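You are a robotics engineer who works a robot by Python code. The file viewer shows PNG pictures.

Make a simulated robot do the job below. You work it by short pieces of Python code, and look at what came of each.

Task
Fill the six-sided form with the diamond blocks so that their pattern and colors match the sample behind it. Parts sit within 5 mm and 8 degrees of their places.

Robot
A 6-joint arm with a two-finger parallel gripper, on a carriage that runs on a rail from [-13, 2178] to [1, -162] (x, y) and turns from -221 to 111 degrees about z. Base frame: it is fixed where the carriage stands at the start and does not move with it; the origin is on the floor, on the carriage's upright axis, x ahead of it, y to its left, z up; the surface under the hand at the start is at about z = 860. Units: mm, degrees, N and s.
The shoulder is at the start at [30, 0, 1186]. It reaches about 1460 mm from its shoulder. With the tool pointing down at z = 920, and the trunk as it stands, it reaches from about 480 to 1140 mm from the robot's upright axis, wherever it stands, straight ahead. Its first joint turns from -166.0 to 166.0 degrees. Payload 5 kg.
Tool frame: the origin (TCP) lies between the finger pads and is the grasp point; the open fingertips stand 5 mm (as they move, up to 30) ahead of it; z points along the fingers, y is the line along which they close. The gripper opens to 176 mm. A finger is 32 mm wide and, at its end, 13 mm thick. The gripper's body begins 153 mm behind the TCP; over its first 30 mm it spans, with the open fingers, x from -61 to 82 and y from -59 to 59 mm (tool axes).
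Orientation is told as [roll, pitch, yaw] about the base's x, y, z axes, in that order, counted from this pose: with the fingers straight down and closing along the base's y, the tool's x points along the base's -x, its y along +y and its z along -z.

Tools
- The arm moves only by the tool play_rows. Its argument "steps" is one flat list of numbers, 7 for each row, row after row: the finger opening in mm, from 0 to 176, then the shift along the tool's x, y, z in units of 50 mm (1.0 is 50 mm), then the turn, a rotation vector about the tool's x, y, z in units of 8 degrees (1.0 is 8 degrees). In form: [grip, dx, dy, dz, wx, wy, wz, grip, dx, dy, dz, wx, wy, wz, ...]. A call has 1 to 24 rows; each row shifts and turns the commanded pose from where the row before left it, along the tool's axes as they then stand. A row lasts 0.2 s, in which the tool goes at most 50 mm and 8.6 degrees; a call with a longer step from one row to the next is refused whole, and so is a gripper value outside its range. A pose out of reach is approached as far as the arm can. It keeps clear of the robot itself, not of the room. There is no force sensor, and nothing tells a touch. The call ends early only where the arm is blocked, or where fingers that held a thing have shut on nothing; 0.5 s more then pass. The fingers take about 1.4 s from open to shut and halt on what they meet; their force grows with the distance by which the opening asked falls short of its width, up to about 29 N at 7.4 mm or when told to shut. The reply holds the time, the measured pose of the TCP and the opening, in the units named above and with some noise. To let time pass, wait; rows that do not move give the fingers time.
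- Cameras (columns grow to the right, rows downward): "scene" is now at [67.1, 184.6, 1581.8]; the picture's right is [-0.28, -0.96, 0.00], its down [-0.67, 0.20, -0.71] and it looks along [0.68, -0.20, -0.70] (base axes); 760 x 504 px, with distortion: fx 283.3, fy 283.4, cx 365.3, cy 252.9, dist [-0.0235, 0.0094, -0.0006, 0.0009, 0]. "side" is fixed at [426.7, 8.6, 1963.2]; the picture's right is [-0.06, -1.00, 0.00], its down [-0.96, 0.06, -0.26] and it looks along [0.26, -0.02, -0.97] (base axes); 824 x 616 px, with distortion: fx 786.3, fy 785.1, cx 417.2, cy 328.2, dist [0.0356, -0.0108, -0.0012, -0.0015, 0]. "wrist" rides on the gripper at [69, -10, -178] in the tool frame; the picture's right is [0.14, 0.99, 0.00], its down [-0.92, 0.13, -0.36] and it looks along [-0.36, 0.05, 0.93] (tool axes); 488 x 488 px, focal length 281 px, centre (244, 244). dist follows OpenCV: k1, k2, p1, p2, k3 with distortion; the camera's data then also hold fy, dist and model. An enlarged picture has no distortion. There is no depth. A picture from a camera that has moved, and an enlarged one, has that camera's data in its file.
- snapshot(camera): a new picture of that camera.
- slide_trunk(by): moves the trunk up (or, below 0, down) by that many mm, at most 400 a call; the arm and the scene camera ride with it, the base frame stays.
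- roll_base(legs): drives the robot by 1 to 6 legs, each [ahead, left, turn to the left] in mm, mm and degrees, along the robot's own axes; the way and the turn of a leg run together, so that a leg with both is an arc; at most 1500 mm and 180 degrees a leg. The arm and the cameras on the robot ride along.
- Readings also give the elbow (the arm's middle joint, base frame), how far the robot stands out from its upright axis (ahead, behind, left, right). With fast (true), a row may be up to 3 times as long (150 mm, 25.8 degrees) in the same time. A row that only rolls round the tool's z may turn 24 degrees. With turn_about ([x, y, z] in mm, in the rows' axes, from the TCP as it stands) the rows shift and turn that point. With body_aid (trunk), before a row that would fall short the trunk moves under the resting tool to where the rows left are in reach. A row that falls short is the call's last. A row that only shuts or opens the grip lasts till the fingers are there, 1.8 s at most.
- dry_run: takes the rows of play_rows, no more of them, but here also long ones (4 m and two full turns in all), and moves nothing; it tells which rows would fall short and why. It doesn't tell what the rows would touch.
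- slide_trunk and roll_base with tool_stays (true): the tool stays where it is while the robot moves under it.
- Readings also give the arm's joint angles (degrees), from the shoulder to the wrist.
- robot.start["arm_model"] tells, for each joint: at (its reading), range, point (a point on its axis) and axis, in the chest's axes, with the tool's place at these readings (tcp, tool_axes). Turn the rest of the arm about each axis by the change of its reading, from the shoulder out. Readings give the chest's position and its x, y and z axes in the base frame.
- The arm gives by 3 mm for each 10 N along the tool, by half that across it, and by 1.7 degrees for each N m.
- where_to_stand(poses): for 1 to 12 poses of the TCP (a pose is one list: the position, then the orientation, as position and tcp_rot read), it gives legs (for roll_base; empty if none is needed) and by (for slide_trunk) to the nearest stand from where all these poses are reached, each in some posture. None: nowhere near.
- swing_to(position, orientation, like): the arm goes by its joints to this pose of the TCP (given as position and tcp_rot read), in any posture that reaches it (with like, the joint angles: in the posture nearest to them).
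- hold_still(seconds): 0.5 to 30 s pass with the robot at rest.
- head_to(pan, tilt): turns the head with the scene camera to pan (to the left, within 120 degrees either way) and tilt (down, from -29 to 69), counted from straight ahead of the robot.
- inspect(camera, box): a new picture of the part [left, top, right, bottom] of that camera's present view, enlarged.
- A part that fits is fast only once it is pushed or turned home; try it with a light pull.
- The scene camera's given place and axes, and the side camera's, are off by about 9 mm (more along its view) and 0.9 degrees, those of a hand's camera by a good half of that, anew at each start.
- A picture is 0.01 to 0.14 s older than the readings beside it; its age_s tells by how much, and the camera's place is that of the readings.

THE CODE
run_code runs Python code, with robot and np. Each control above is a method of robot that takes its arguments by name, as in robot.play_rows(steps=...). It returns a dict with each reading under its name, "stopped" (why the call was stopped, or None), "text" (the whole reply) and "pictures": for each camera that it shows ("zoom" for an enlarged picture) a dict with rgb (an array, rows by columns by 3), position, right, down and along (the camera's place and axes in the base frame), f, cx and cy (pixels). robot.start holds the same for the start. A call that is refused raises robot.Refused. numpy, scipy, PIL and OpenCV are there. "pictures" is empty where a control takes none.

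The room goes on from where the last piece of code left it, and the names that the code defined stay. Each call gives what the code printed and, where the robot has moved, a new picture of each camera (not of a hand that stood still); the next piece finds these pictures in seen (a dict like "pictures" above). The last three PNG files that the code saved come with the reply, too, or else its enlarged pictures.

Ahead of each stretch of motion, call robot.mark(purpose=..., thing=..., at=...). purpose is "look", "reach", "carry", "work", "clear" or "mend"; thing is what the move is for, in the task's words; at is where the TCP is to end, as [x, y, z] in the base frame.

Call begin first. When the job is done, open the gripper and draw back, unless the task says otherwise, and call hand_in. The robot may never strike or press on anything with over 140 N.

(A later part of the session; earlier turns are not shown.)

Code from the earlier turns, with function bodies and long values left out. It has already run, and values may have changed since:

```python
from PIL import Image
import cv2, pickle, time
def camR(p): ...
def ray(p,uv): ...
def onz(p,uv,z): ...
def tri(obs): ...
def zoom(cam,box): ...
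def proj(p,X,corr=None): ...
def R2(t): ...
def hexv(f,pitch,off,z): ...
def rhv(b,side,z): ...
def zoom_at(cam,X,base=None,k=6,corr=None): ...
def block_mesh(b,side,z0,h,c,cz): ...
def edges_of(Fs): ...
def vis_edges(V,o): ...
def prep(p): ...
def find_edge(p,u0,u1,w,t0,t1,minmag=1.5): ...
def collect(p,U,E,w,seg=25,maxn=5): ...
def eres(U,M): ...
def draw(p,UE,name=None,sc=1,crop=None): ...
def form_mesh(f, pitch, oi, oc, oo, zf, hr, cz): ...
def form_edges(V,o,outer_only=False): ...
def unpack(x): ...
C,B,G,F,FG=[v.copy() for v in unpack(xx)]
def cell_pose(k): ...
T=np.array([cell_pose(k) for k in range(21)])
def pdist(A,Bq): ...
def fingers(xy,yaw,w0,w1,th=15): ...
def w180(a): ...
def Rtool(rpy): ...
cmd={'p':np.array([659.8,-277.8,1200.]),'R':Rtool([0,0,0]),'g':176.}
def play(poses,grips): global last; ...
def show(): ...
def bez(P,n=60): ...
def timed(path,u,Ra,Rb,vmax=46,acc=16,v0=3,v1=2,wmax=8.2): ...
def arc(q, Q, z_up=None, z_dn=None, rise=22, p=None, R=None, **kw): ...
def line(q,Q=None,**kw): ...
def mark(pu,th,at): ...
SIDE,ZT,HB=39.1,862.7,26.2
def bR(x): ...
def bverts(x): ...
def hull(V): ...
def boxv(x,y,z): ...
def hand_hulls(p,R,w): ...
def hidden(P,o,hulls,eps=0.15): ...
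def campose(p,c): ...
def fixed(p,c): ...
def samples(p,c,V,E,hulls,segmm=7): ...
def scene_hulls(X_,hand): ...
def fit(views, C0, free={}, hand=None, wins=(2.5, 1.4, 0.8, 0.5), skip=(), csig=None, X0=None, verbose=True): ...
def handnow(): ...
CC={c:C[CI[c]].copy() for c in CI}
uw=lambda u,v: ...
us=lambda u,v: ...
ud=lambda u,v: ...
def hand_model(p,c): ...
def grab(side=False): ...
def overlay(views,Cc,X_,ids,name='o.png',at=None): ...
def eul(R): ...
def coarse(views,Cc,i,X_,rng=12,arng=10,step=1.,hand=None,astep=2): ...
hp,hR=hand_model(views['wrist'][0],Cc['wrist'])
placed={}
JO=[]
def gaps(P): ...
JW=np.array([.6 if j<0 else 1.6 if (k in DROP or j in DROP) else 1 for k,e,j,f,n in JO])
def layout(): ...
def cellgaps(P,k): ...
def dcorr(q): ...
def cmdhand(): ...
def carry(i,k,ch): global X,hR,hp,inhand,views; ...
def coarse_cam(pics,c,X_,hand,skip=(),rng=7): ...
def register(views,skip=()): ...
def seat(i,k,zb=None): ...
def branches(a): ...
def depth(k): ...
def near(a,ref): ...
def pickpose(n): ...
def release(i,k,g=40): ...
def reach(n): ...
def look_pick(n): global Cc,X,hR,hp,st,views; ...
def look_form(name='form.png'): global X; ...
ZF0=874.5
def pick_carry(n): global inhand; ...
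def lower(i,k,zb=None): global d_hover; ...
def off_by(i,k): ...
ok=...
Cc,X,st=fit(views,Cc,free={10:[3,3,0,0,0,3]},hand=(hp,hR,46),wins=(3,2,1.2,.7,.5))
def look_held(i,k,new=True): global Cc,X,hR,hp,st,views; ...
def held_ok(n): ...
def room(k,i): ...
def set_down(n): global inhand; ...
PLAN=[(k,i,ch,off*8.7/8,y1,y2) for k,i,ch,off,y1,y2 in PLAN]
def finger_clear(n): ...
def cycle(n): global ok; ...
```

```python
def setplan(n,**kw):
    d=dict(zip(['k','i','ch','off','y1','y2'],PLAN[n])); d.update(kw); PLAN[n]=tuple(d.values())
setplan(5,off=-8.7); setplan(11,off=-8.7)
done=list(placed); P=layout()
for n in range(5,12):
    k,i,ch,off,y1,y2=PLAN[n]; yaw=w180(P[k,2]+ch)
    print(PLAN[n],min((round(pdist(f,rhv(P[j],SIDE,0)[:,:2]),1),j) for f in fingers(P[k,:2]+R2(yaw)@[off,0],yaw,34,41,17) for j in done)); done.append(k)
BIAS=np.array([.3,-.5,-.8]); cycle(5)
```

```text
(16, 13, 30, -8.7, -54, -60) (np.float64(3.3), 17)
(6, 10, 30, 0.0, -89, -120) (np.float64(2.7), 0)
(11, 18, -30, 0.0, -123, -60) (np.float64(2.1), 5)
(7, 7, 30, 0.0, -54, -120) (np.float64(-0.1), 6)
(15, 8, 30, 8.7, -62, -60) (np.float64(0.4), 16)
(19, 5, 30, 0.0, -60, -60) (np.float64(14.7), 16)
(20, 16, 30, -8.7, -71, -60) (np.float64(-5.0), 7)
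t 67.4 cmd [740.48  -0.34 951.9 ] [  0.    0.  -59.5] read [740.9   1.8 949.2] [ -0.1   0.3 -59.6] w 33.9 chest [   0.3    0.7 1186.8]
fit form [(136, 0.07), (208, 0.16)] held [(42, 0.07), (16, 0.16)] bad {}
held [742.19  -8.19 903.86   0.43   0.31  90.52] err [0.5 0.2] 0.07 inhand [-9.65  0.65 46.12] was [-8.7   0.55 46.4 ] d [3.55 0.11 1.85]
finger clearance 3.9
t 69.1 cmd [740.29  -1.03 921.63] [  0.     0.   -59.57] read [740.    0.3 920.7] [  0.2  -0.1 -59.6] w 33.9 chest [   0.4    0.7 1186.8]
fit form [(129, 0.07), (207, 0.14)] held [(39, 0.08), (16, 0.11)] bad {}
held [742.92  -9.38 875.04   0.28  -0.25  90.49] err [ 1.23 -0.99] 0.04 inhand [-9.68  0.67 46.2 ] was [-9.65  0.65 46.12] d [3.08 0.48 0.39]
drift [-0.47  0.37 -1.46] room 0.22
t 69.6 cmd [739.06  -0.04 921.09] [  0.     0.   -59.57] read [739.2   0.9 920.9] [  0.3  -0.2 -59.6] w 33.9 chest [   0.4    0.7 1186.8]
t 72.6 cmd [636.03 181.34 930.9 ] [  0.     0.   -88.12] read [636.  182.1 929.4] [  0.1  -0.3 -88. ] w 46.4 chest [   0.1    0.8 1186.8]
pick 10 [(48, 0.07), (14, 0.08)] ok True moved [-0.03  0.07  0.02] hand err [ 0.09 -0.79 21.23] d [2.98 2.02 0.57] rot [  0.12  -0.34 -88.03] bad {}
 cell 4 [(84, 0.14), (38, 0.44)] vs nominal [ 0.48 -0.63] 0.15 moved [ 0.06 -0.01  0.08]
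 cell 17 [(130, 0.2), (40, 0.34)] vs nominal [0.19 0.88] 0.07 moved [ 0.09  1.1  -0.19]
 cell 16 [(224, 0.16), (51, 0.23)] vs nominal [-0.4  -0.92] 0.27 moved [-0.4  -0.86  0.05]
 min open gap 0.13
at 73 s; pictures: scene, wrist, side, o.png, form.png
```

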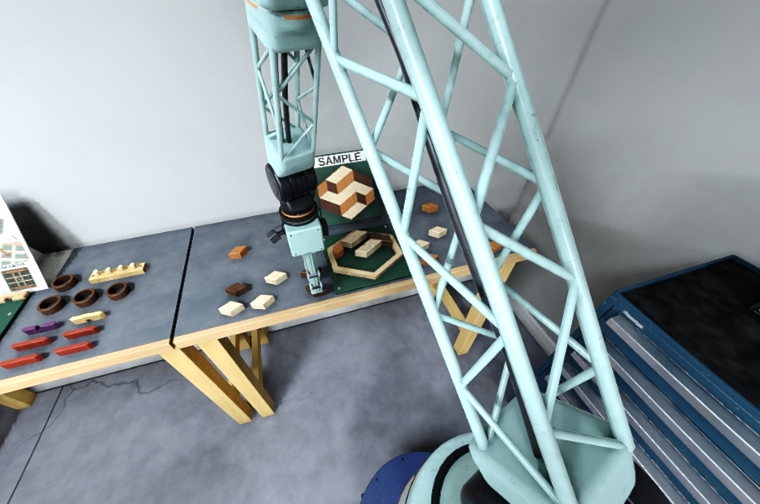

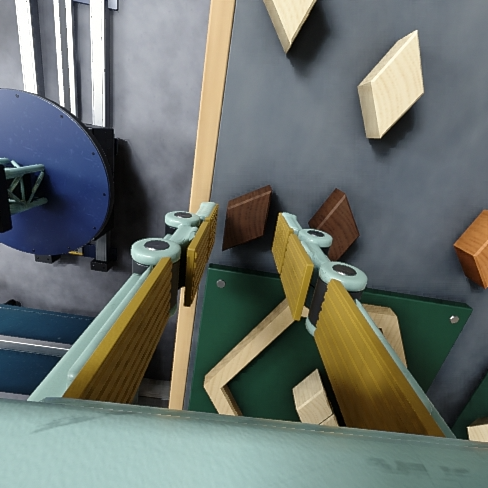

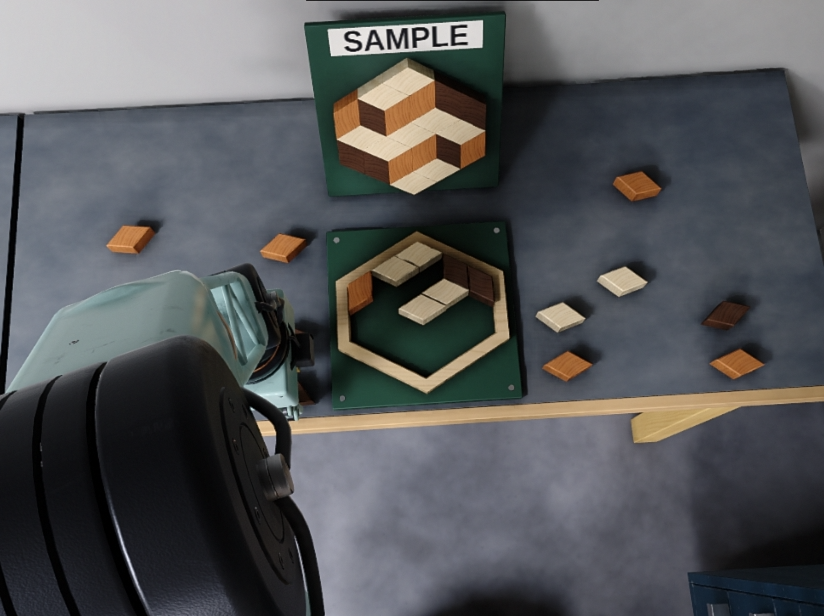

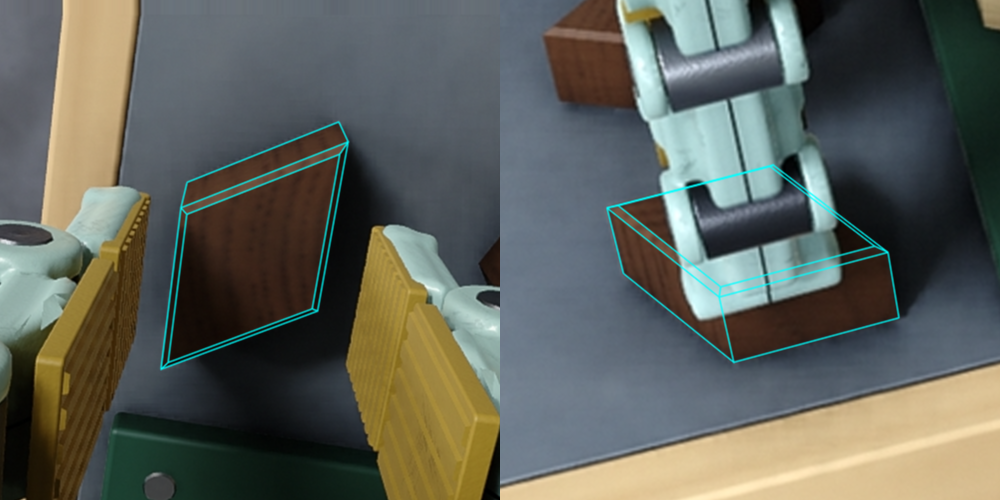

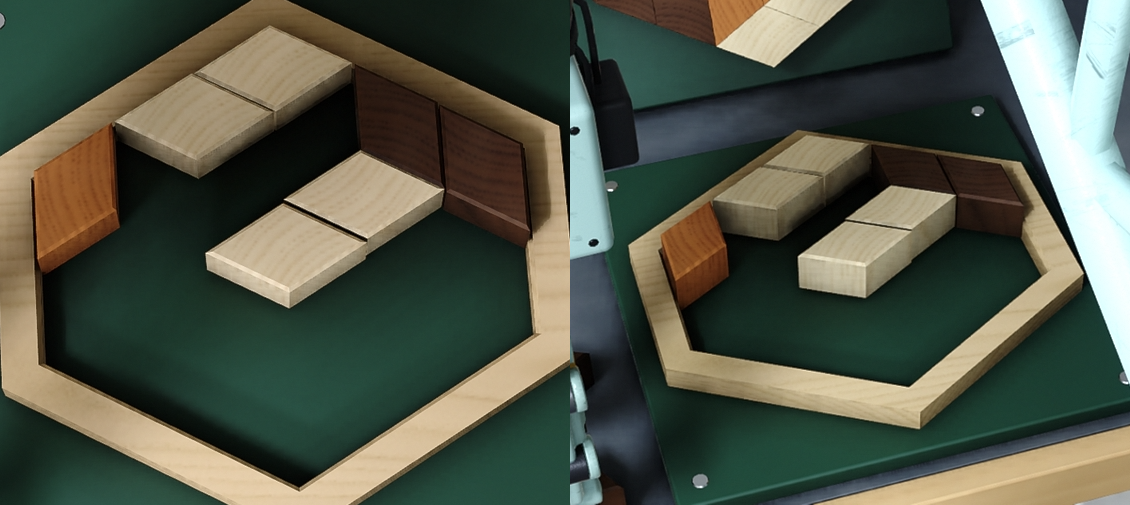

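```python
def coarse_block(v,Cq,i,X_,hand,rng=3.5,arng=4):
    VF,Hb,Hf,Hh=scene_hulls(X_,hand); ss=np.arange(-32,32.1,.5); Gs=[];Js=[]; V=bverts(X_[i])
    hs=Hh+Hf+[Hb[j] for j in Hb if j!=i and np.linalg.norm(X_[j,:2]-X_[i,:2])<110]
    for c in v:
        for p in v[c]:
            o,_=campose(p,Cq[c]); img=prep(p); H,W=img.shape[:2]
            U,S=samples(p,Cq[c],V,[e for e,_ in vis_edges(V,o)],hs)
            if not S: continue
            dU=[proj(p,bverts(X_[i]+np.eye(6)[k]),Cq[c])-U for k in (0,1,5)]
            for a_,b_,t0,t1 in S:
                d=U[b_]-U[a_]; n=np.array([-d[1],d[0]])/np.linalg.norm(d); t=(t0+t1)/2; m=U[a_]+t*d
                if not(12<m[0]<W-12 and 12<m[1]<H-12): continue
                pts=(U[a_]+np.linspace(t0,t1,10)[:,None,None]*d+ss[None,:,None]*n).astype(np.float32)
                pr=cv2.remap(img,pts[...,0],pts[...,1],cv2.INTER_LINEAR,borderMode=cv2.BORDER_REPLICATE).mean(0)
                Gs.append(np.sqrt(np.linalg.norm(np.gradient(pr,axis=0),axis=1))); Js.append([((1-t)*q[a_]+t*q[b_])@n for q in dU])
    if len(Gs)<20: return X_[i]
    g=np.arange(-rng,rng+.01,.25); D=np.stack(np.meshgrid(g,g,np.arange(-arng,arng+.01,.5),indexing='ij'),-1).reshape(-1,3); sc=np.zeros(len(D))
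    for G_,J in zip(Gs,Js): sc+=np.interp(D@J,ss,G_)
    x=X_[i].copy(); x[[0,1,5]]+=D[sc.argmax()]; return x
def look_form(name='form.png',lines=False):
    global X,vform,Cform
    v={'side':[zoom_at('side',np.r_[F[:2]+d,890]) for d in [(45,35),(45,-35),(-45,35),(-45,-35)]],'scene':[zoom_at('scene',np.r_[F[:2],890],corr=CC['scene'])]}
    old=X.copy(); Cf,_,_=fit(v,CC,hand=cmdhand(),wins=(1.2,.7),verbose=False)
    for i in placed.values(): X[i]=coarse_block(v,Cf,i,old,cmdhand())
    Cf,X,sf_=fit(v,Cf,free={i:[1,1,0,0,0,2] for i in placed.values()},hand=cmdhand(),wins=(.6,.45),verbose=False); vform,Cform=v,Cf
    for k,i in placed.items():
        if k==list(placed)[-1] or np.linalg.norm((X-old)[i,:2])>.25 or any(n_>12 and m>.45 for n_,m in sf_.get(i,[])): print(' cell',k,sf_.get(i),'vs nominal',X[i,:2]-T[k,:2],round(w180(X[i,5]-T[k,2]),2),'moved',(X-old)[i,[0,1,5]])
    g=gaps(layout()); print(' tightest open joints',sorted([(float(gg.min().round(2)),k,j) for (k,e,j,f,n),gg in zip(JO,g) if j>=0 and (k not in placed or j not in placed)])[:4])
    p=zoom_at('side',np.r_[F[:2],890],k=3.0); a_=draw(p,[(proj(p,bverts(X[i]),Cf['side']),[(8,9),(9,10),(10,11),(11,8)]) for i in placed.values()] if lines else [])[54:559,130:700]
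    Image.fromarray(np.hstack([a_,v['scene'][0]['rgb'][:505,100:660]])).save(name)
look_form(lines=True)
```

```text
cell 17 [(144, 0.19), (44, 0.3)] vs nominal [ 1.09 -0.68] 0.11 moved [ 0.91 -1.55  0.04]
 cell 16 [(224, 0.16), (51, 0.24)] vs nominal [-0.4  -0.92] 0.28 moved [-0. -0.  0.]
 tightest open joints [(0.15, 3, 12), (0.28, 3, 17), (0.31, 9, 16), (0.38, 9, 19)]
at 73 s; pictures: form.png
```

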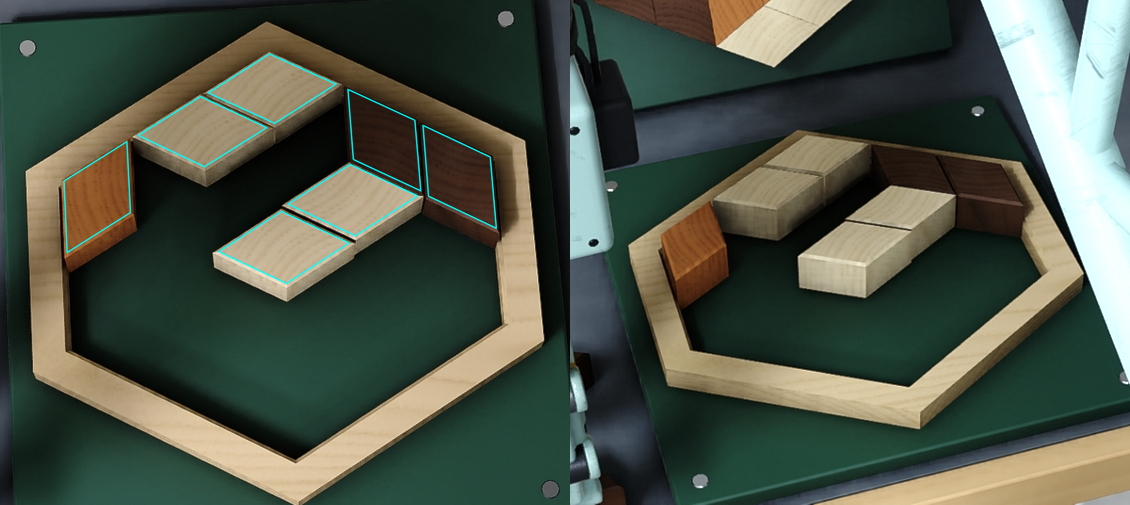

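```python
setplan(11,off=0); BIAS=np.array([.2,-.35,-.9])
def cycle(n,fmin=1):
    global ok
    assert ok; pick_carry(n); ok=False; fc=finger_clear(n); print('finger clearance',round(fc,1))
    if held_ok(n) and fc>fmin and set_down(n): ok=reach(n+1); look_form()
cycle(6)
```

```text
t 76.9 cmd [714.16  79.34 952.3 ] [   0.      0.   -119.89] read [713.9  80.6 951.5] [   0.1   -0.2 -119.7] w 33.8 chest [   0.4    0.8 1186.8]
fit form [(99, 0.2), (183, 0.17)] held [(44, 0.1), (11, 0.09)] bad {}
held [709.86  78.46 905.69   0.2   -0.13  30.28] err [-1.49  0.52] 0.07 inhand [-0.23  0.65 46.71] was [-0.    0.55 46.4 ] d [ 4.82  0.24 -0.09]
finger clearance 2.8
t 78.7 cmd [715.86  78.47 920.1 ] [   0.      0.   -119.95] read [715.5  78.7 921. ] [   0.1   -0.1 -119.7] w 33.8 chest [   0.2    0.7 1186.9]
fit form [(96, 0.15), (172, 0.17)] held [(40, 0.11), (10, 0.29)] bad {}
held [711.8   76.73 874.14  -0.25  -0.04  30.19] err [ 0.45 -1.21] -0.02 inhand [-0.47  0.73 46.81] was [-0.23  0.65 46.71] d [ 4.53  0.89 -0.85]
drift [-0.28  0.66 -0.76] room 0.29
t 82.4 cmd [ 651.26 -210.41  931.76] [   0.      0.   -122.88] read [ 651.5 -210.6  930.7] [   0.1    0.  -122.5] w 46.6 chest [   0.3    0.6 1186.8]
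pick 18 [(48, 0.08), (14, 0.25)] ok True moved [-0.01  0.04  0.02] hand err [-0.68 -1.77 22.35] d [3.76 0.34 0.31] rot [   0.17    0.06 -122.61] bad {}
 cell 6 [(71, 0.09), (45, 0.15)] vs nominal [ 0.41 -0.61] -0.43 moved [ 0.14  0.27 -0.39]
 tightest open joints [(0.15, 3, 12), (0.28, 3, 17), (0.3, 6, 7), (0.32, 9, 16)]
at 82 s; pictures: scene, wrist, side, o.png, form.png
```

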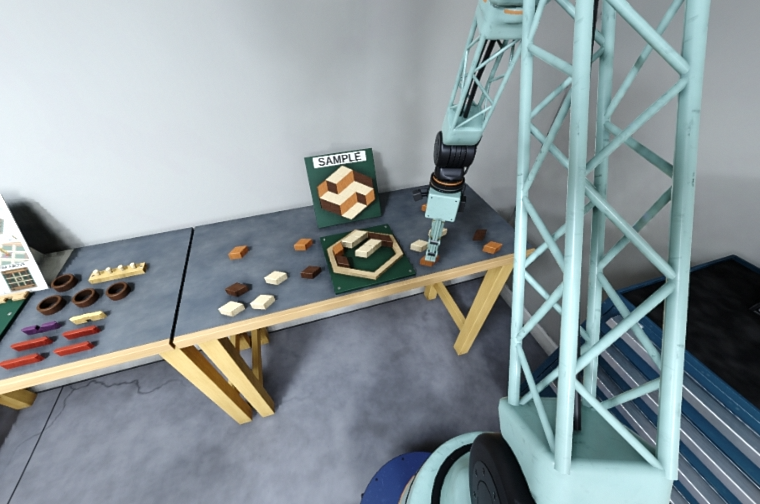

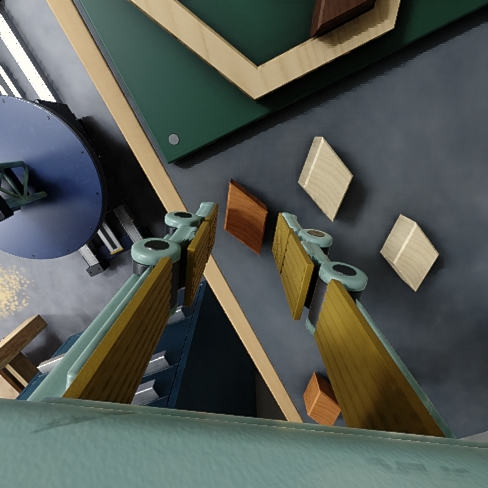

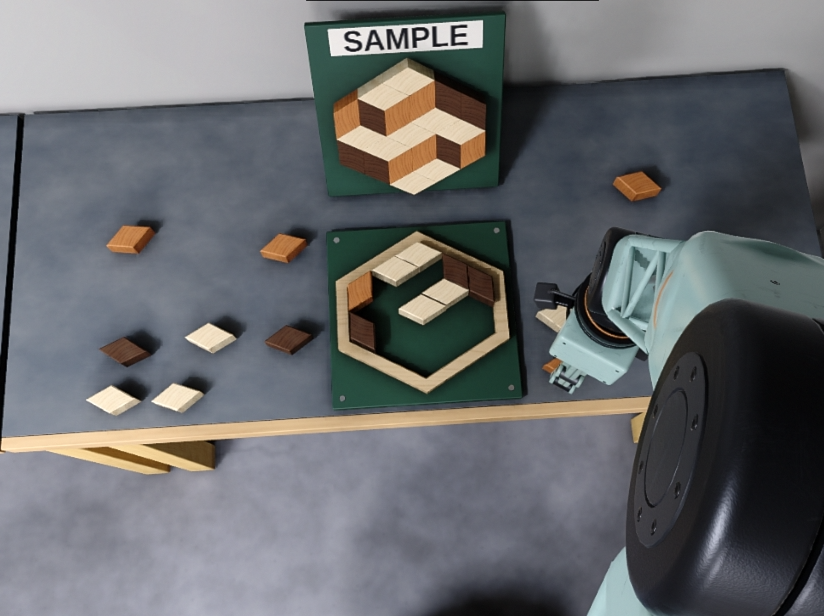

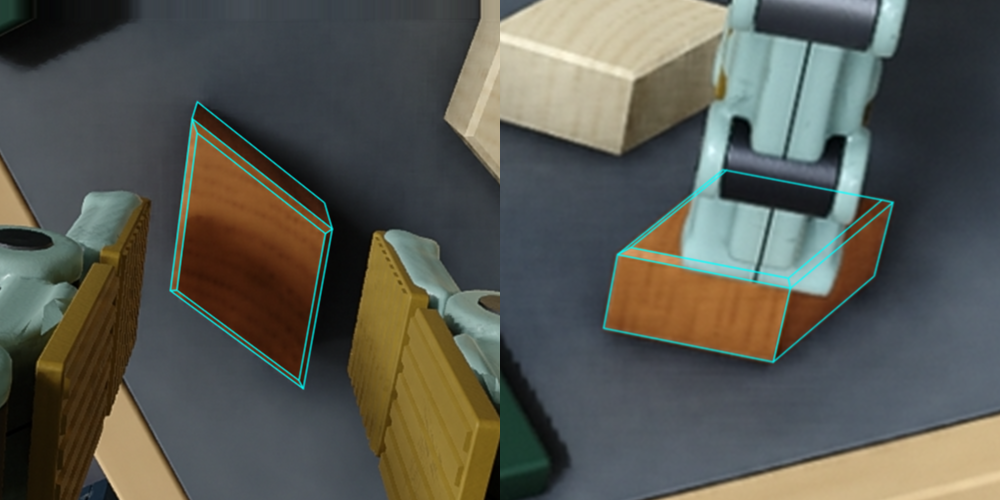

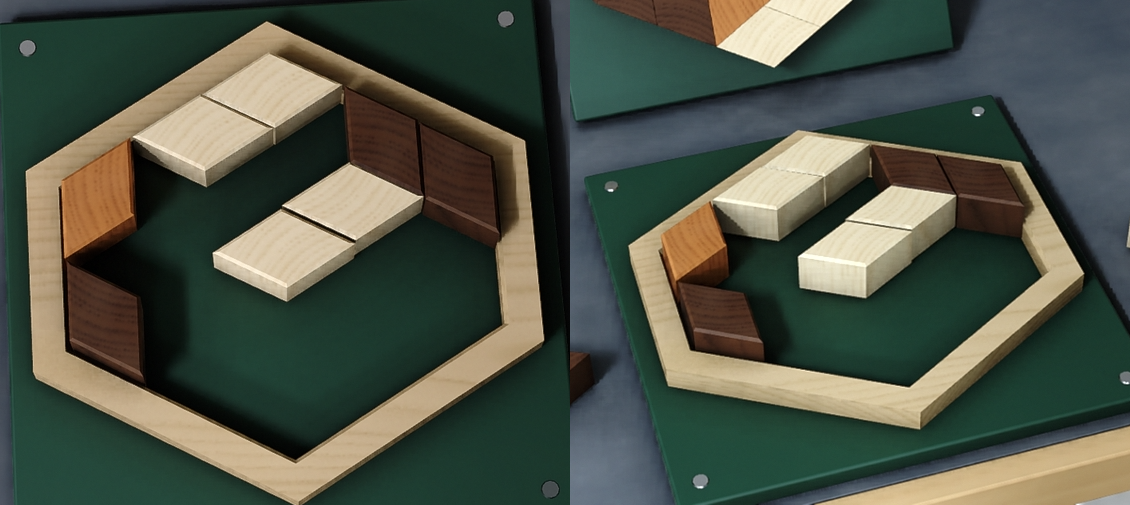

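```python
BIAS=np.array([0,-.2,-.8]); cycle(7,.5)
```

```text
t 86.7 cmd [715.2  -95.27 952.56] [  0.     0.   -59.96] read [714.9 -94.8 952. ] [  0.1   0.2 -60.3] w 34.0 chest [   0.3    0.7 1186.8]
fit form [(125, 0.09), (193, 0.11)] held [(41, 0.08), (29, 0.15)] bad {}
held [711.75 -96.74 904.3    0.17   0.06 -30.34] err [-0.42 -1.84] -0.66 inhand [-0.69  0.67 47.12] was [-0.    0.55 46.4 ] d [4.37 1.42 1.14]
finger clearance 2.5
t 88.4 cmd [715.63 -93.64 921.86] [  0.    0.  -59.3] read [715.8 -92.7 920.8] [  0.2   0.1 -59.4] w 34.0 chest [   0.3    0.7 1186.8]
fit form [(100, 0.09), (186, 0.12)] held [(41, 0.08), (24, 0.1)] bad {}
held [712.67 -93.63 874.65   0.02   0.16 -29.38] err [0.51 1.28] 0.3 inhand [-0.62  0.59 46.89] was [-0.69  0.67 47.12] d [ 3.79 -0.08  0.32]
drift [-0.58 -1.5  -0.82] room 0.14
t 89.1 cmd [715.12 -94.91 921.71] [  0.    0.  -59.6] read [715.  -93.4 921.6] [  0.2   0.1 -59.7] w 34.0 chest [   0.2    0.7 1186.8]
t 92.2 cmd [713.51 185.19 931.27] [  0.     0.   -54.44] read [713.3 186.  930.9] [ -0.2  -0.1 -54.6] w 46.4 chest [   0.2    0.6 1186.8]
pick 7 [(48, 0.07), (35, 0.14)] ok True moved [-0.09 -0.05 -0.05] hand err [ 0.11 -0.08 22.36] d [ 3.3   1.97 -0.19] rot [ -0.27  -0.13 -54.79] bad {}
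 cell 5 [(69, 0.12), (36, 0.23)] vs nominal [-0.01 -0.65] 0.05 moved [ 0.39 -0.    0.37]
 cell 11 [(74, 0.1), (48, 0.15)] vs nominal [ 0.56 -0.69] 0.01 moved [ 0.6  -0.29 -0.08]
 tightest open joints [(0.16, 3, 12), (0.28, 3, 17), (0.32, 6, 7), (0.33, 9, 16)]
at 92 s; pictures: scene, wrist, side, o.png, form.png
```

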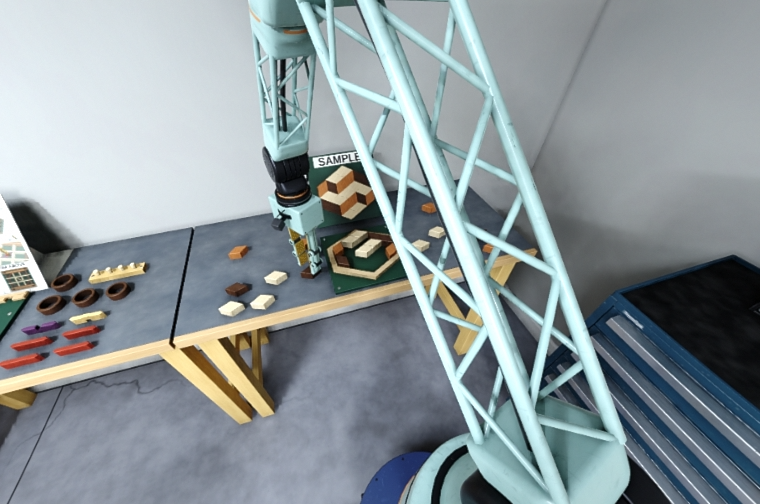

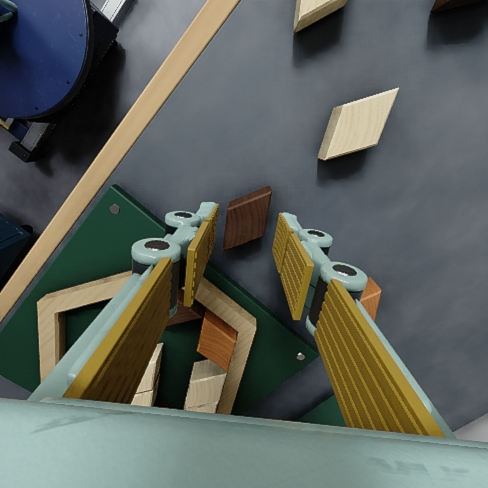

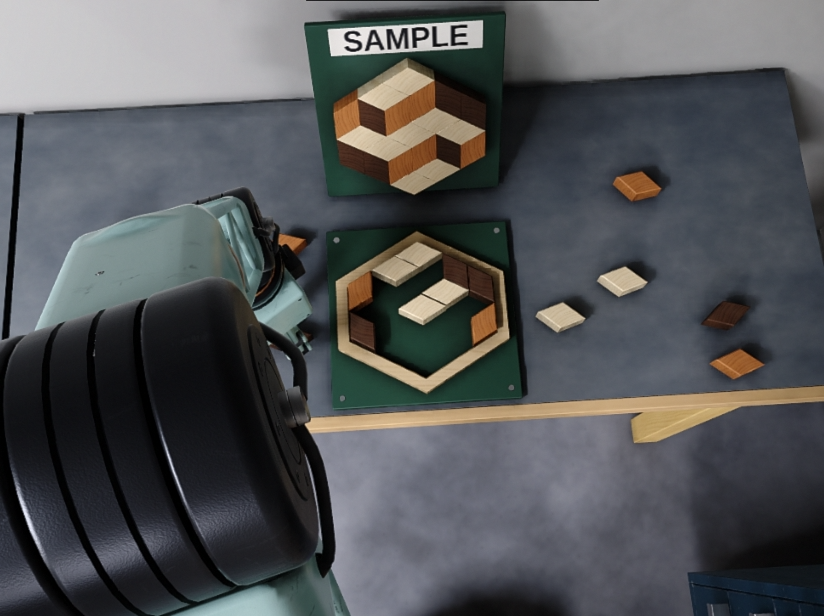

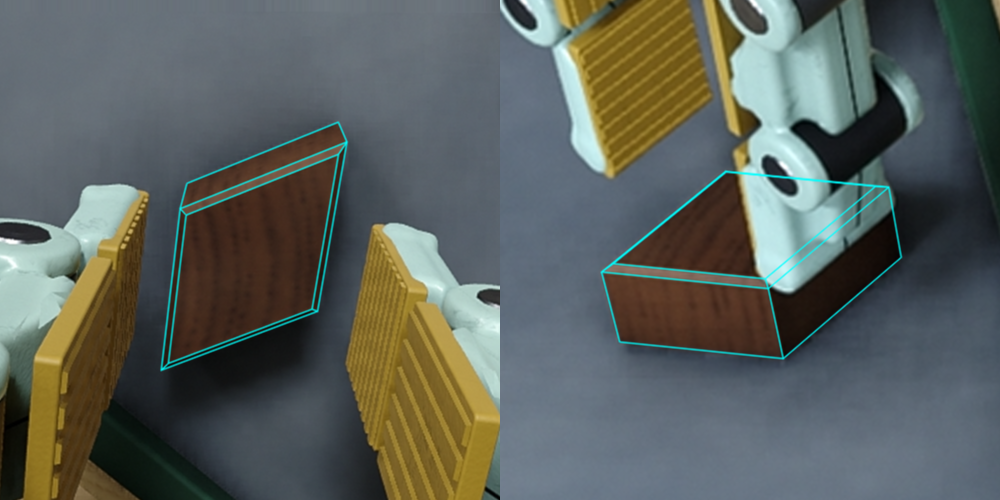

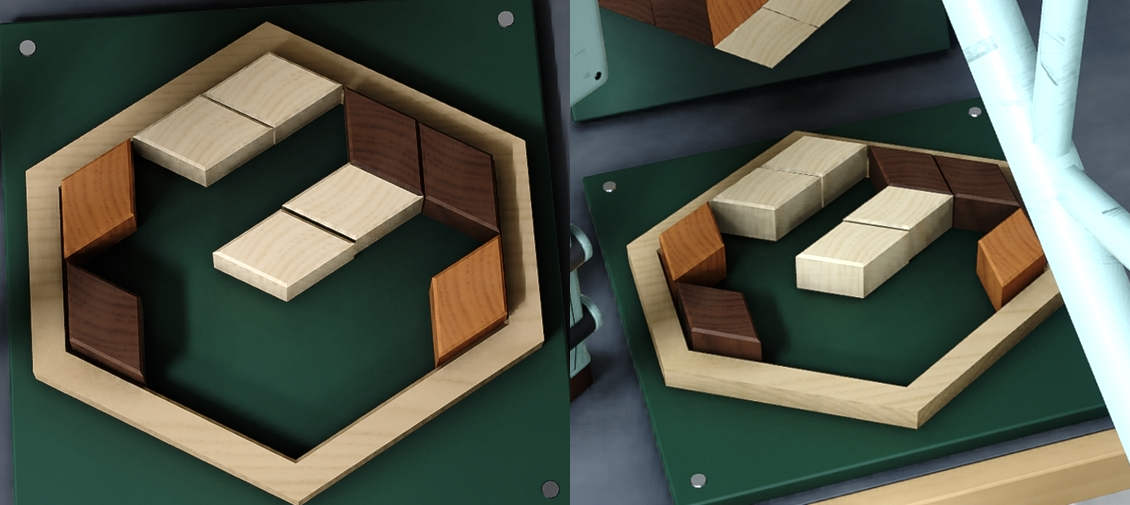

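```python
def setbias():
    global BIAS
    e=cmd['p']-hp-np.array([3.7,.7+.006*hp[1],.5]); BIAS=np.array([.15,-.37,-1.0])-np.array([.4,.35,.25])*e
def cycle(n,fmin=1):
    global ok
    assert ok; pick_carry(n); ok=False; fc=finger_clear(n); print('finger clearance',round(fc,1)); setbias()
    if held_ok(n) and fc>fmin and set_down(n): ok=reach(n+1); look_form()
cycle(8,-.8)
```

```text
t 96.9 cmd [694.76  43.62 952.5 ] [   0.      0.   -119.62] read [694.6  44.2 952.1] [  -0.1   -0.1 -119.6] w 34.0 chest [   0.3    0.7 1186.8]
fit form [(96, 0.11), (192, 0.15)] held [(42, 0.09), (6, 0.09)] bad {}
held [691.19  43.13 905.3   -0.12  -0.14  30.51] err [-0.19  0.37] 0.47 inhand [ 1.11  0.81 45.72] was [ 0.    0.55 46.4 ] d [4.73 1.01 1.49]
finger clearance 1.4
t 98.8 cmd [694.69  42.87 920.34] [   0.      0.   -120.08] read [694.4  44.3 918.8] [  -0.2   -0.1 -120.1] w 34.0 chest [   0.3    0.7 1186.8]
fit form [(85, 0.12), (184, 0.17)] held [(34, 0.2), (5, 0.05)] bad {10: [(42, 0.94), (23, 1.25)]}
held [691.52  42.46 873.98  -1.05  -0.17  29.85] err [ 0.15 -0.3 ] -0.19 inhand [ 0.63  1.07 46.08] was [ 1.11  0.81 45.72] d [4.32 0.45 0.27]
drift [-0.41 -0.56 -1.21] room 0.29
t 102.8 cmd [643.81 423.98 931.37] [  0.     0.   -61.84] read [643.1 424.8 929.8] [  0.    0.1 -61.9] w 46.5 chest [   0.2    0.7 1186.8]
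pick 8 [(47, 0.11), (28, 0.16)] ok True moved [ 0.03 -0.18 -0.08] hand err [ 0.02 -0.74 20.24] d [2.52 3.82 2.04] rot [ -0.05  -0.13 -61.82] bad {}
 cell 12 [(102, 0.08), (16, 1.13)] vs nominal [ 0.2 -0.3] 0.5 moved [-0.02  0.01  0.02]
 cell 5 [(69, 0.1), (16, 0.8)] vs nominal [-0.01 -0.64] 0.07 moved [0.01 0.02 0.02]
 cell 17 [(154, 0.15), (23, 0.54)] vs nominal [ 1.07 -0.67] 0.13 moved [-0.01  0.    0.02]
 cell 6 [(65, 0.13), (38, 0.2)] vs nominal [1.39 1.56] 0.18 moved [0.95 2.16 0.64]
 cell 11 [(74, 0.09), (22, 0.55)] vs nominal [ 0.56 -0.7 ] 0.02 moved [-0.   -0.    0.01]
 cell 7 [(89, 0.11), (36, 0.11)] vs nominal [-0.26  0.26] -0.25 moved [0.01 0.91 0.12]
 tightest open joints [(0.15, 3, 12), (0.28, 3, 17), (0.31, 9, 16), (0.36, 9, 19)]
at 103 s; pictures: scene, wrist, side, o.png, form.png
```

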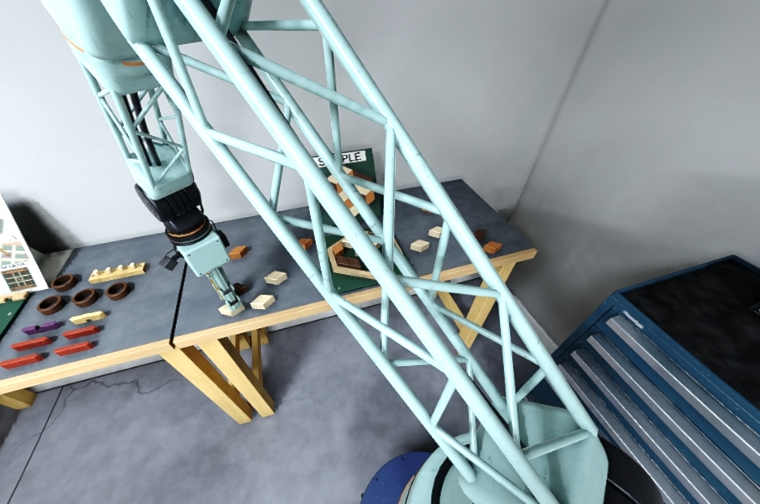

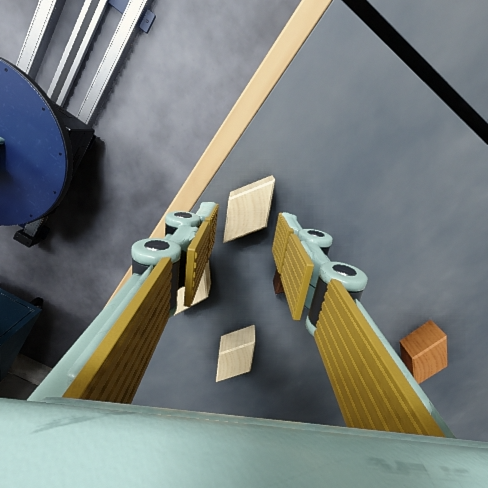

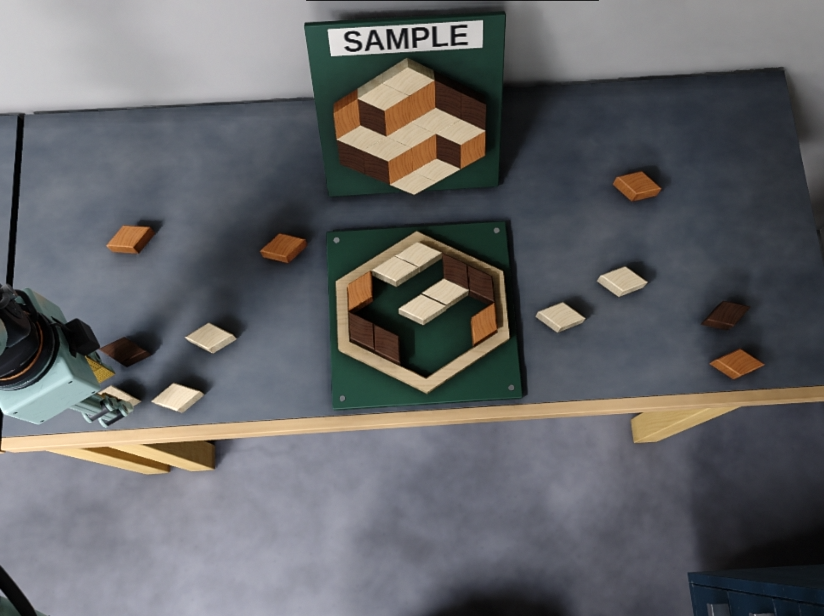

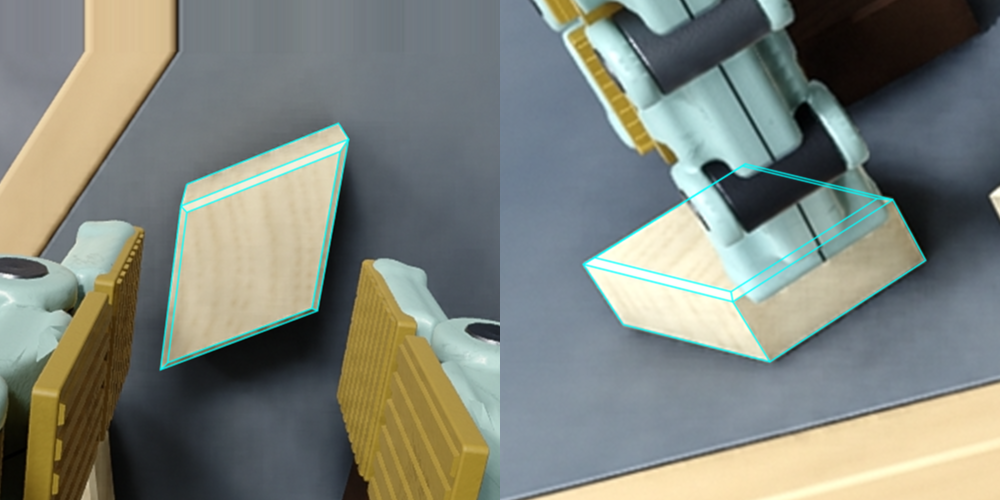

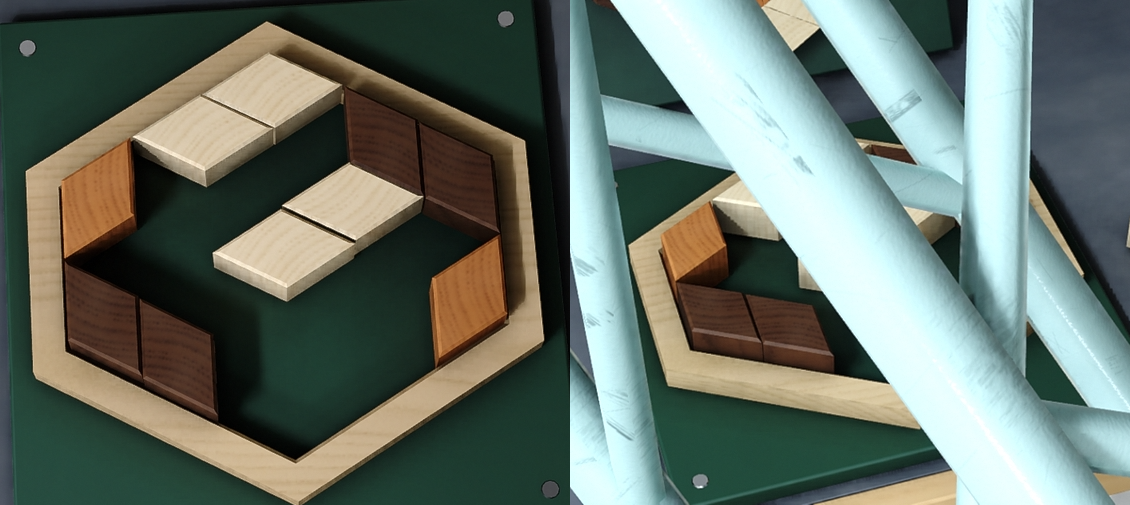

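```python
v={'side':[zoom_at('side',np.r_[X[10,:2]-[5,10],890])],'scene':[zoom_at('scene',np.r_[X[10,:2]+[0,50],890],corr=CC['scene'])]}
Cf,Xt,sf_=fit(v,Cform,free={10:[2,2,2,3,3,3],7:[2,2,2,3,3,3],14:[2,2,2,3,3,3]},hand=cmdhand(),wins=(1,.7,.45)); print(Xt[[10,7,14]],T[[6,7,0]])
p=v['scene'][0]; u=proj(p,X[10,:3]+[0,-10,10],Cf['scene'])[0]; draw(p,[],'s.png',sc=5,crop=(*u,105))
p=v['side'][0]; u=proj(p,X[10,:3]+[0,-10,10],Cf['side'])[0]; draw(p,[],'d.png',sc=2.2,crop=(*u,250))
```

```text
fit ['side', 'scene'] {-1: [(96, 0.09), (122, 0.18)], 7: [(48, 0.12), (35, 0.1)], 10: [(43, 0.16), (41, 0.3)], 14: [(34, 0.05), (41, 0.12)]}
[[712.92  78.49 874.69  -1.69   0.05  30.23]
 [691.54  43.43 874.63   0.25  -0.14  30.02]
 [771.74  78.1  874.63  -0.01  -0.03 -29.75]] [[711.53  77.61  30.23]
 [691.79  43.11  30.23]
 [771.15  77.84 -29.77]]
at 103 s; pictures: s.png, d.png
```

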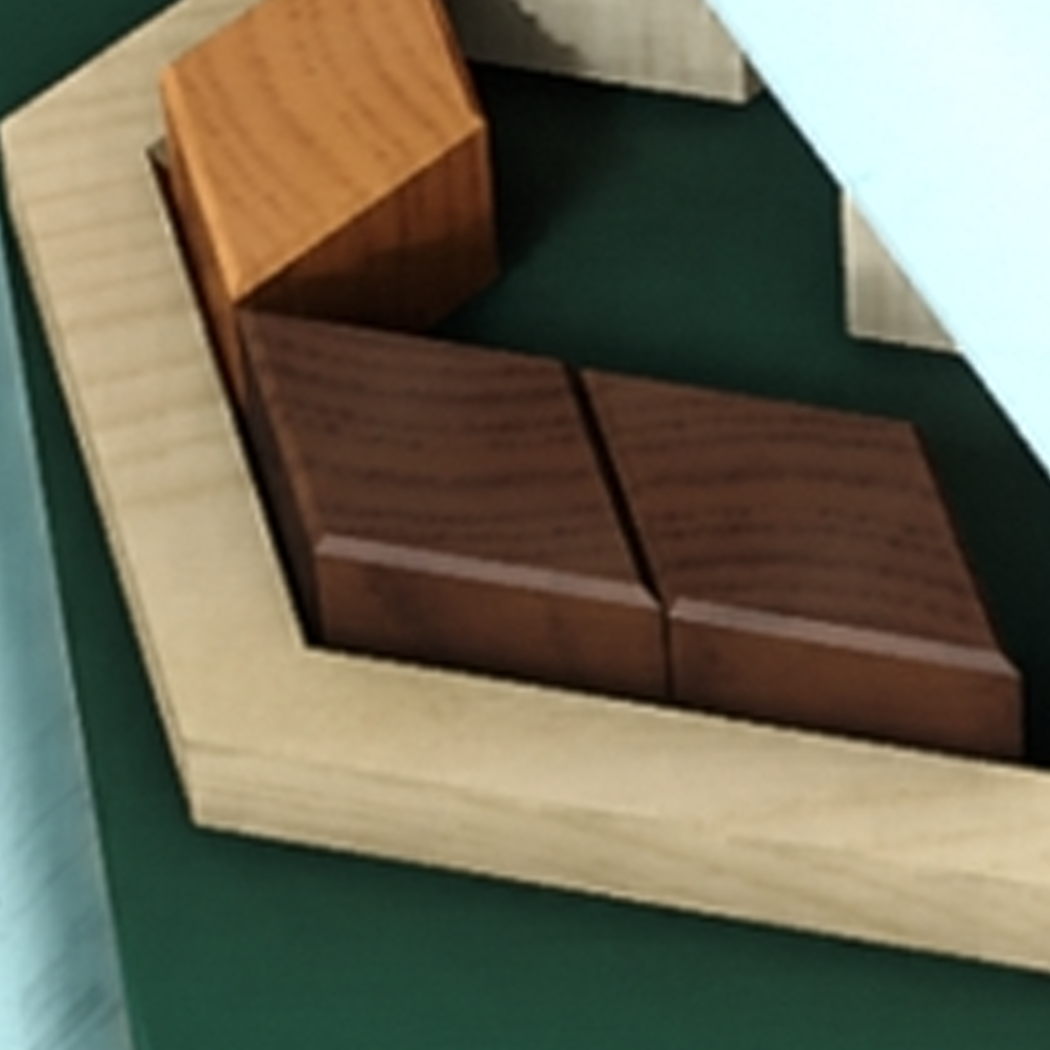

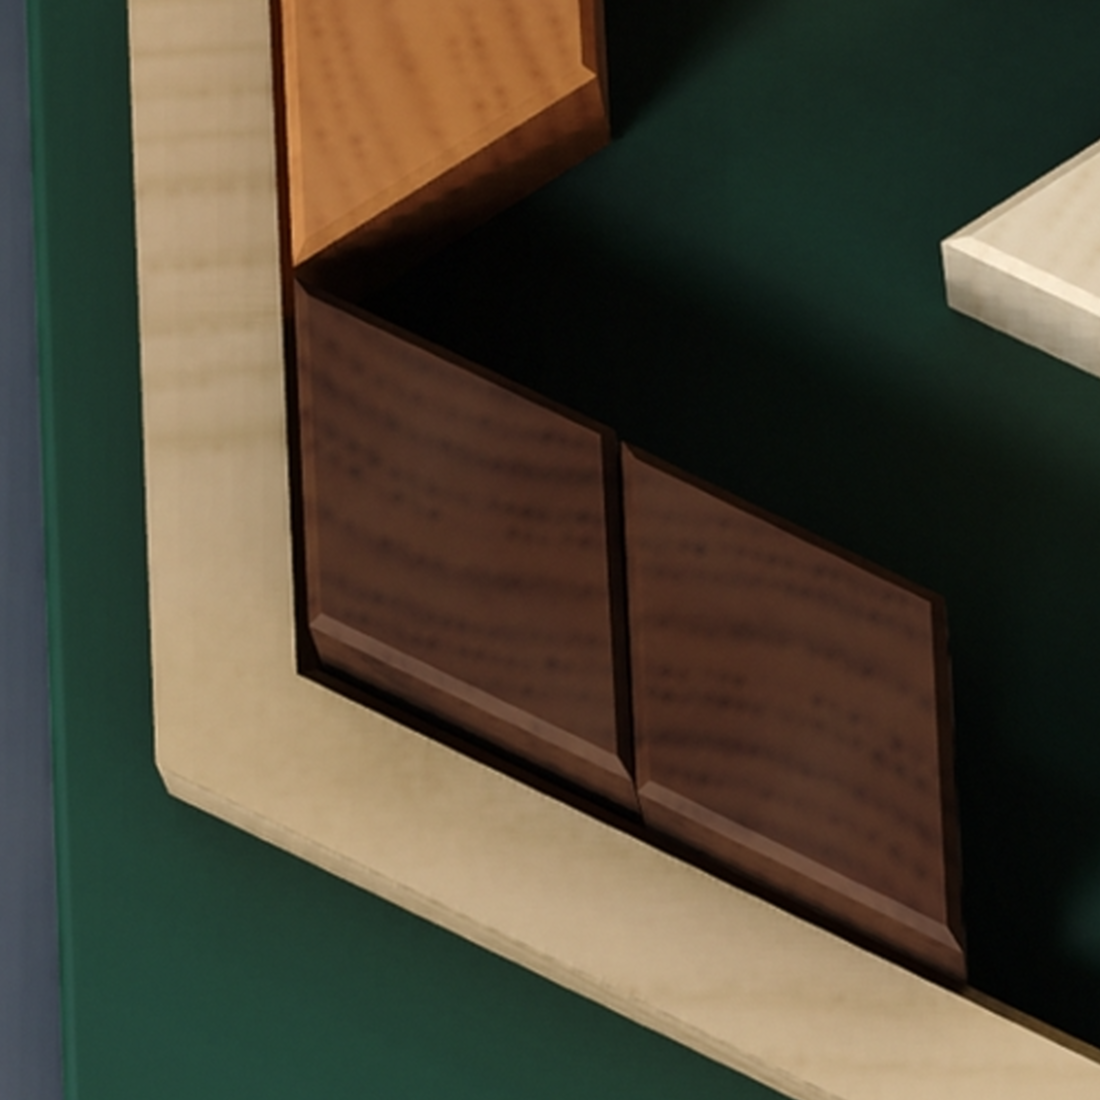

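```python
X[10]=[*(T[6,:2]+[.6,.1]),ZF0,0,0,30.2]
Cf,X,sf_=fit(v,Cform,free={10:[1,1,0,0,0,2]},hand=cmdhand(),wins=(.6,.45)); print(X[10,:2]-T[6,:2],X[10,5])
import inspect as _i
RN=np.array([n for k,e,j,f,n in JO if j<0]); RD=np.array([f for k,e,j,f,n in JO if j<0])
_cb=coarse_block
def coarse_block(v,Cq,i,X_,hand):
    x=_cb(v,Cq,i,X_,hand)
    if (rhv(x[[0,1,5]],SIDE,0)[:,:2]@RN.T-RD).max()>.5: x=_cb(v,Cq,i,X_,hand,rng=1,arng=1)
    return x
cycle(9,-.8)
```

```text
fit ['side', 'scene'] {-1: [(96, 0.09), (129, 0.19)], 10: [(44, 0.09), (44, 0.17)]}
[0.62 0.16] 30.412700096732884
t 107.8 cmd [729.51  19.24 952.69] [  0.     0.   -59.66] read [730.2  20.8 950.9] [ -0.1  -0.2 -59.7] w 33.8 chest [   0.2    0.7 1186.8]
fit form [(110, 0.17), (194, 0.15)] held [(45, 0.15), (29, 0.31)] bad {4: [(0, 0), (15, 0.54)]}
held [722.34  26.24 902.44   0.34   0.24  90.18] err [ 0.66 -0.05] -0.18 inhand [ 9.48  0.7  48.24] was [ 8.7   0.55 46.4 ] d [2.92 1.56 2.03]
finger clearance 0.4
t 109.4 cmd [729.33  18.67 923.28] [  0.     0.   -59.48] read [729.  20. 923.] [ -0.1  -0.2 -59.7] w 33.8 chest [   0.3    0.7 1186.9]
fit form [(110, 0.13), (194, 0.15)] held [(37, 0.33), (17, 0.15)] bad {4: [(0, 0), (14, 0.53)]}
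held [721.67  25.97 874.66   0.44  -0.84  90.27] err [-0.01 -0.32] -0.09 inhand [ 9.35  1.1  48.14] was [ 9.48  0.7  48.24] d [3.9  1.36 0.49]
drift [ 0.98 -0.2  -1.54] room 0.43
at 109 s; pictures: scene, wrist, side, o.png
```

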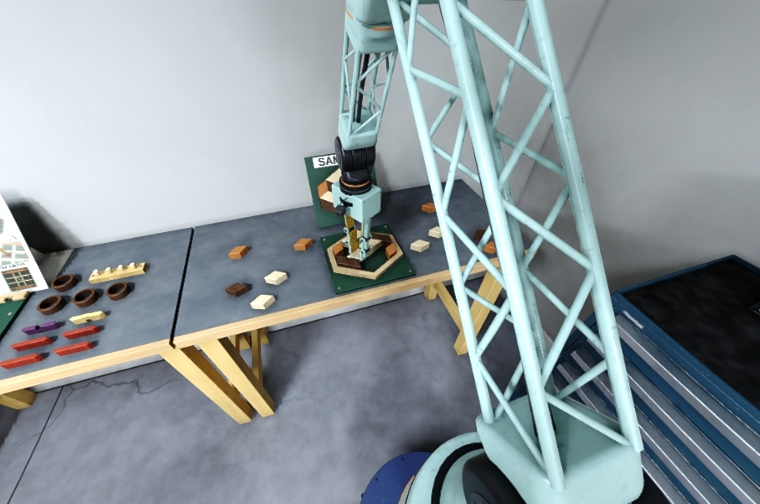

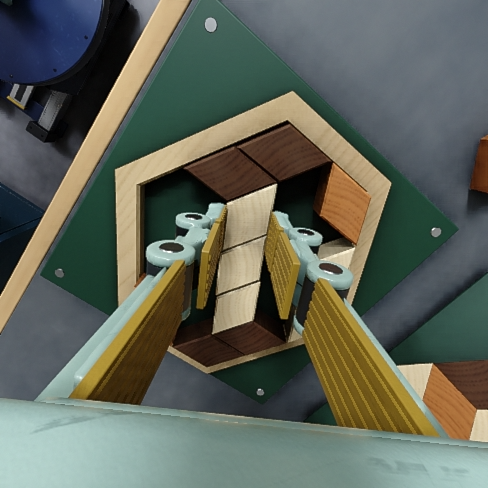

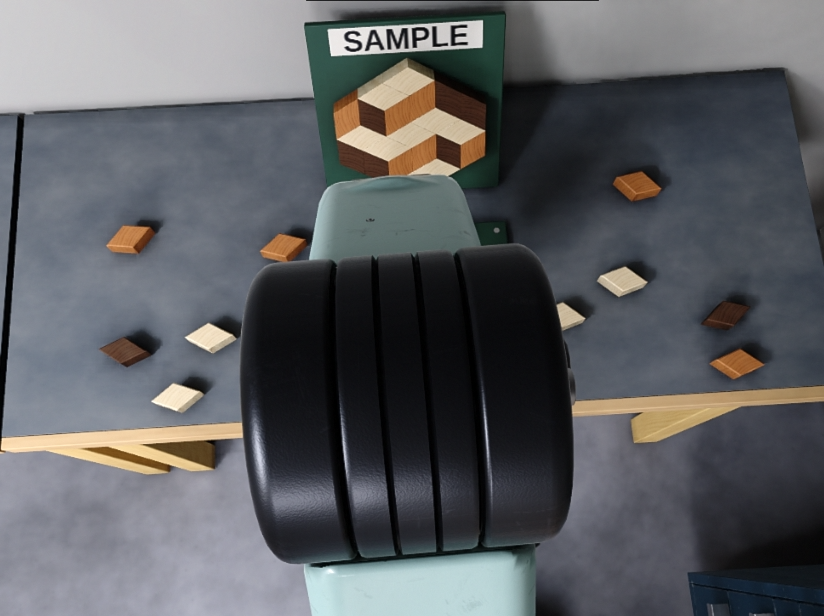

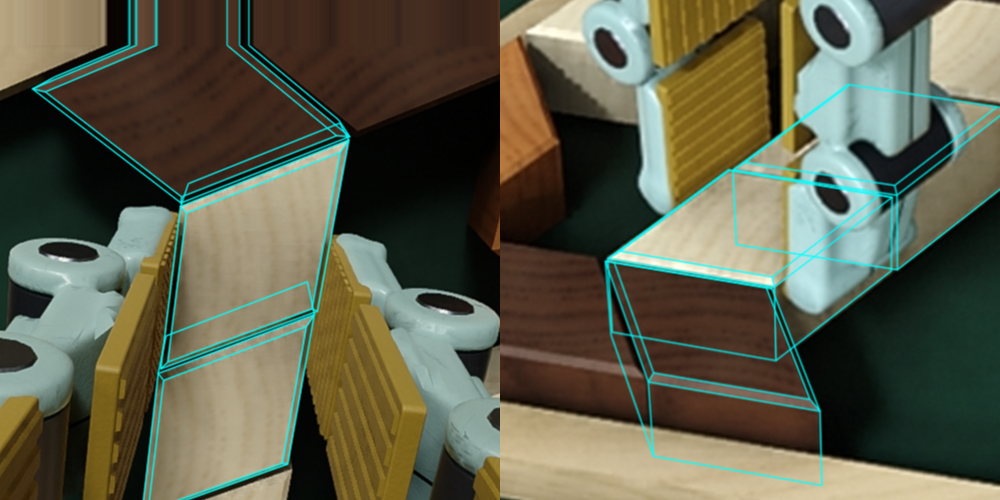

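```python
def set_down(n):
    global inhand
    k,i=PLAN[n][:2]; inhand=hR.T@(X[i,:3]-hp); lower(i,k); look_held(i,k)
    e,a_=off_by(i,k); good=st[i][0][1]<.45 and abs(X[i,2]-ZF0)<2.5 and np.linalg.norm(X[i,3:5])<1.8; r=room(k,i)
    print('drift',cmd['p']-hp-d_hover,'room',round(r,2))
    if not good or e>2: return False
    if (r<.22 and e>.5) or X[i,2]-ZF0>1.3:
        seat(i,k,ZF0); tg=layout()[k]; X[i,[0,1,5]]=tg
    release(i,k); return True
release(8,15); ok=reach(10); look_form()
```

```text
t 112.6 cmd [722.63 297.54 931.83] [  0.     0.   -60.39] read [722.2 297.8 932.1] [  0.1  -0.1 -60.2] w 46.5 chest [   0.4    0.8 1186.8]
pick 5 [(48, 0.14), (26, 0.22)] ok True moved [-0.09  0.07 -0.1 ] hand err [-0.57 -0.81 22.35] d [3.49 3.4  0.38] rot [  0.22  -0.04 -60.25] bad {}
 cell 15 [(156, 0.2), (24, 0.35)] vs nominal [-0.46 -0.22] -0.12 moved [-0.46 -0.17 -0.17]
 tightest open joints [(0.15, 3, 12), (0.27, 3, 17), (0.3, 9, 16), (0.35, 9, 19)]
at 113 s; pictures: scene, wrist, side, o.png, form.png
```

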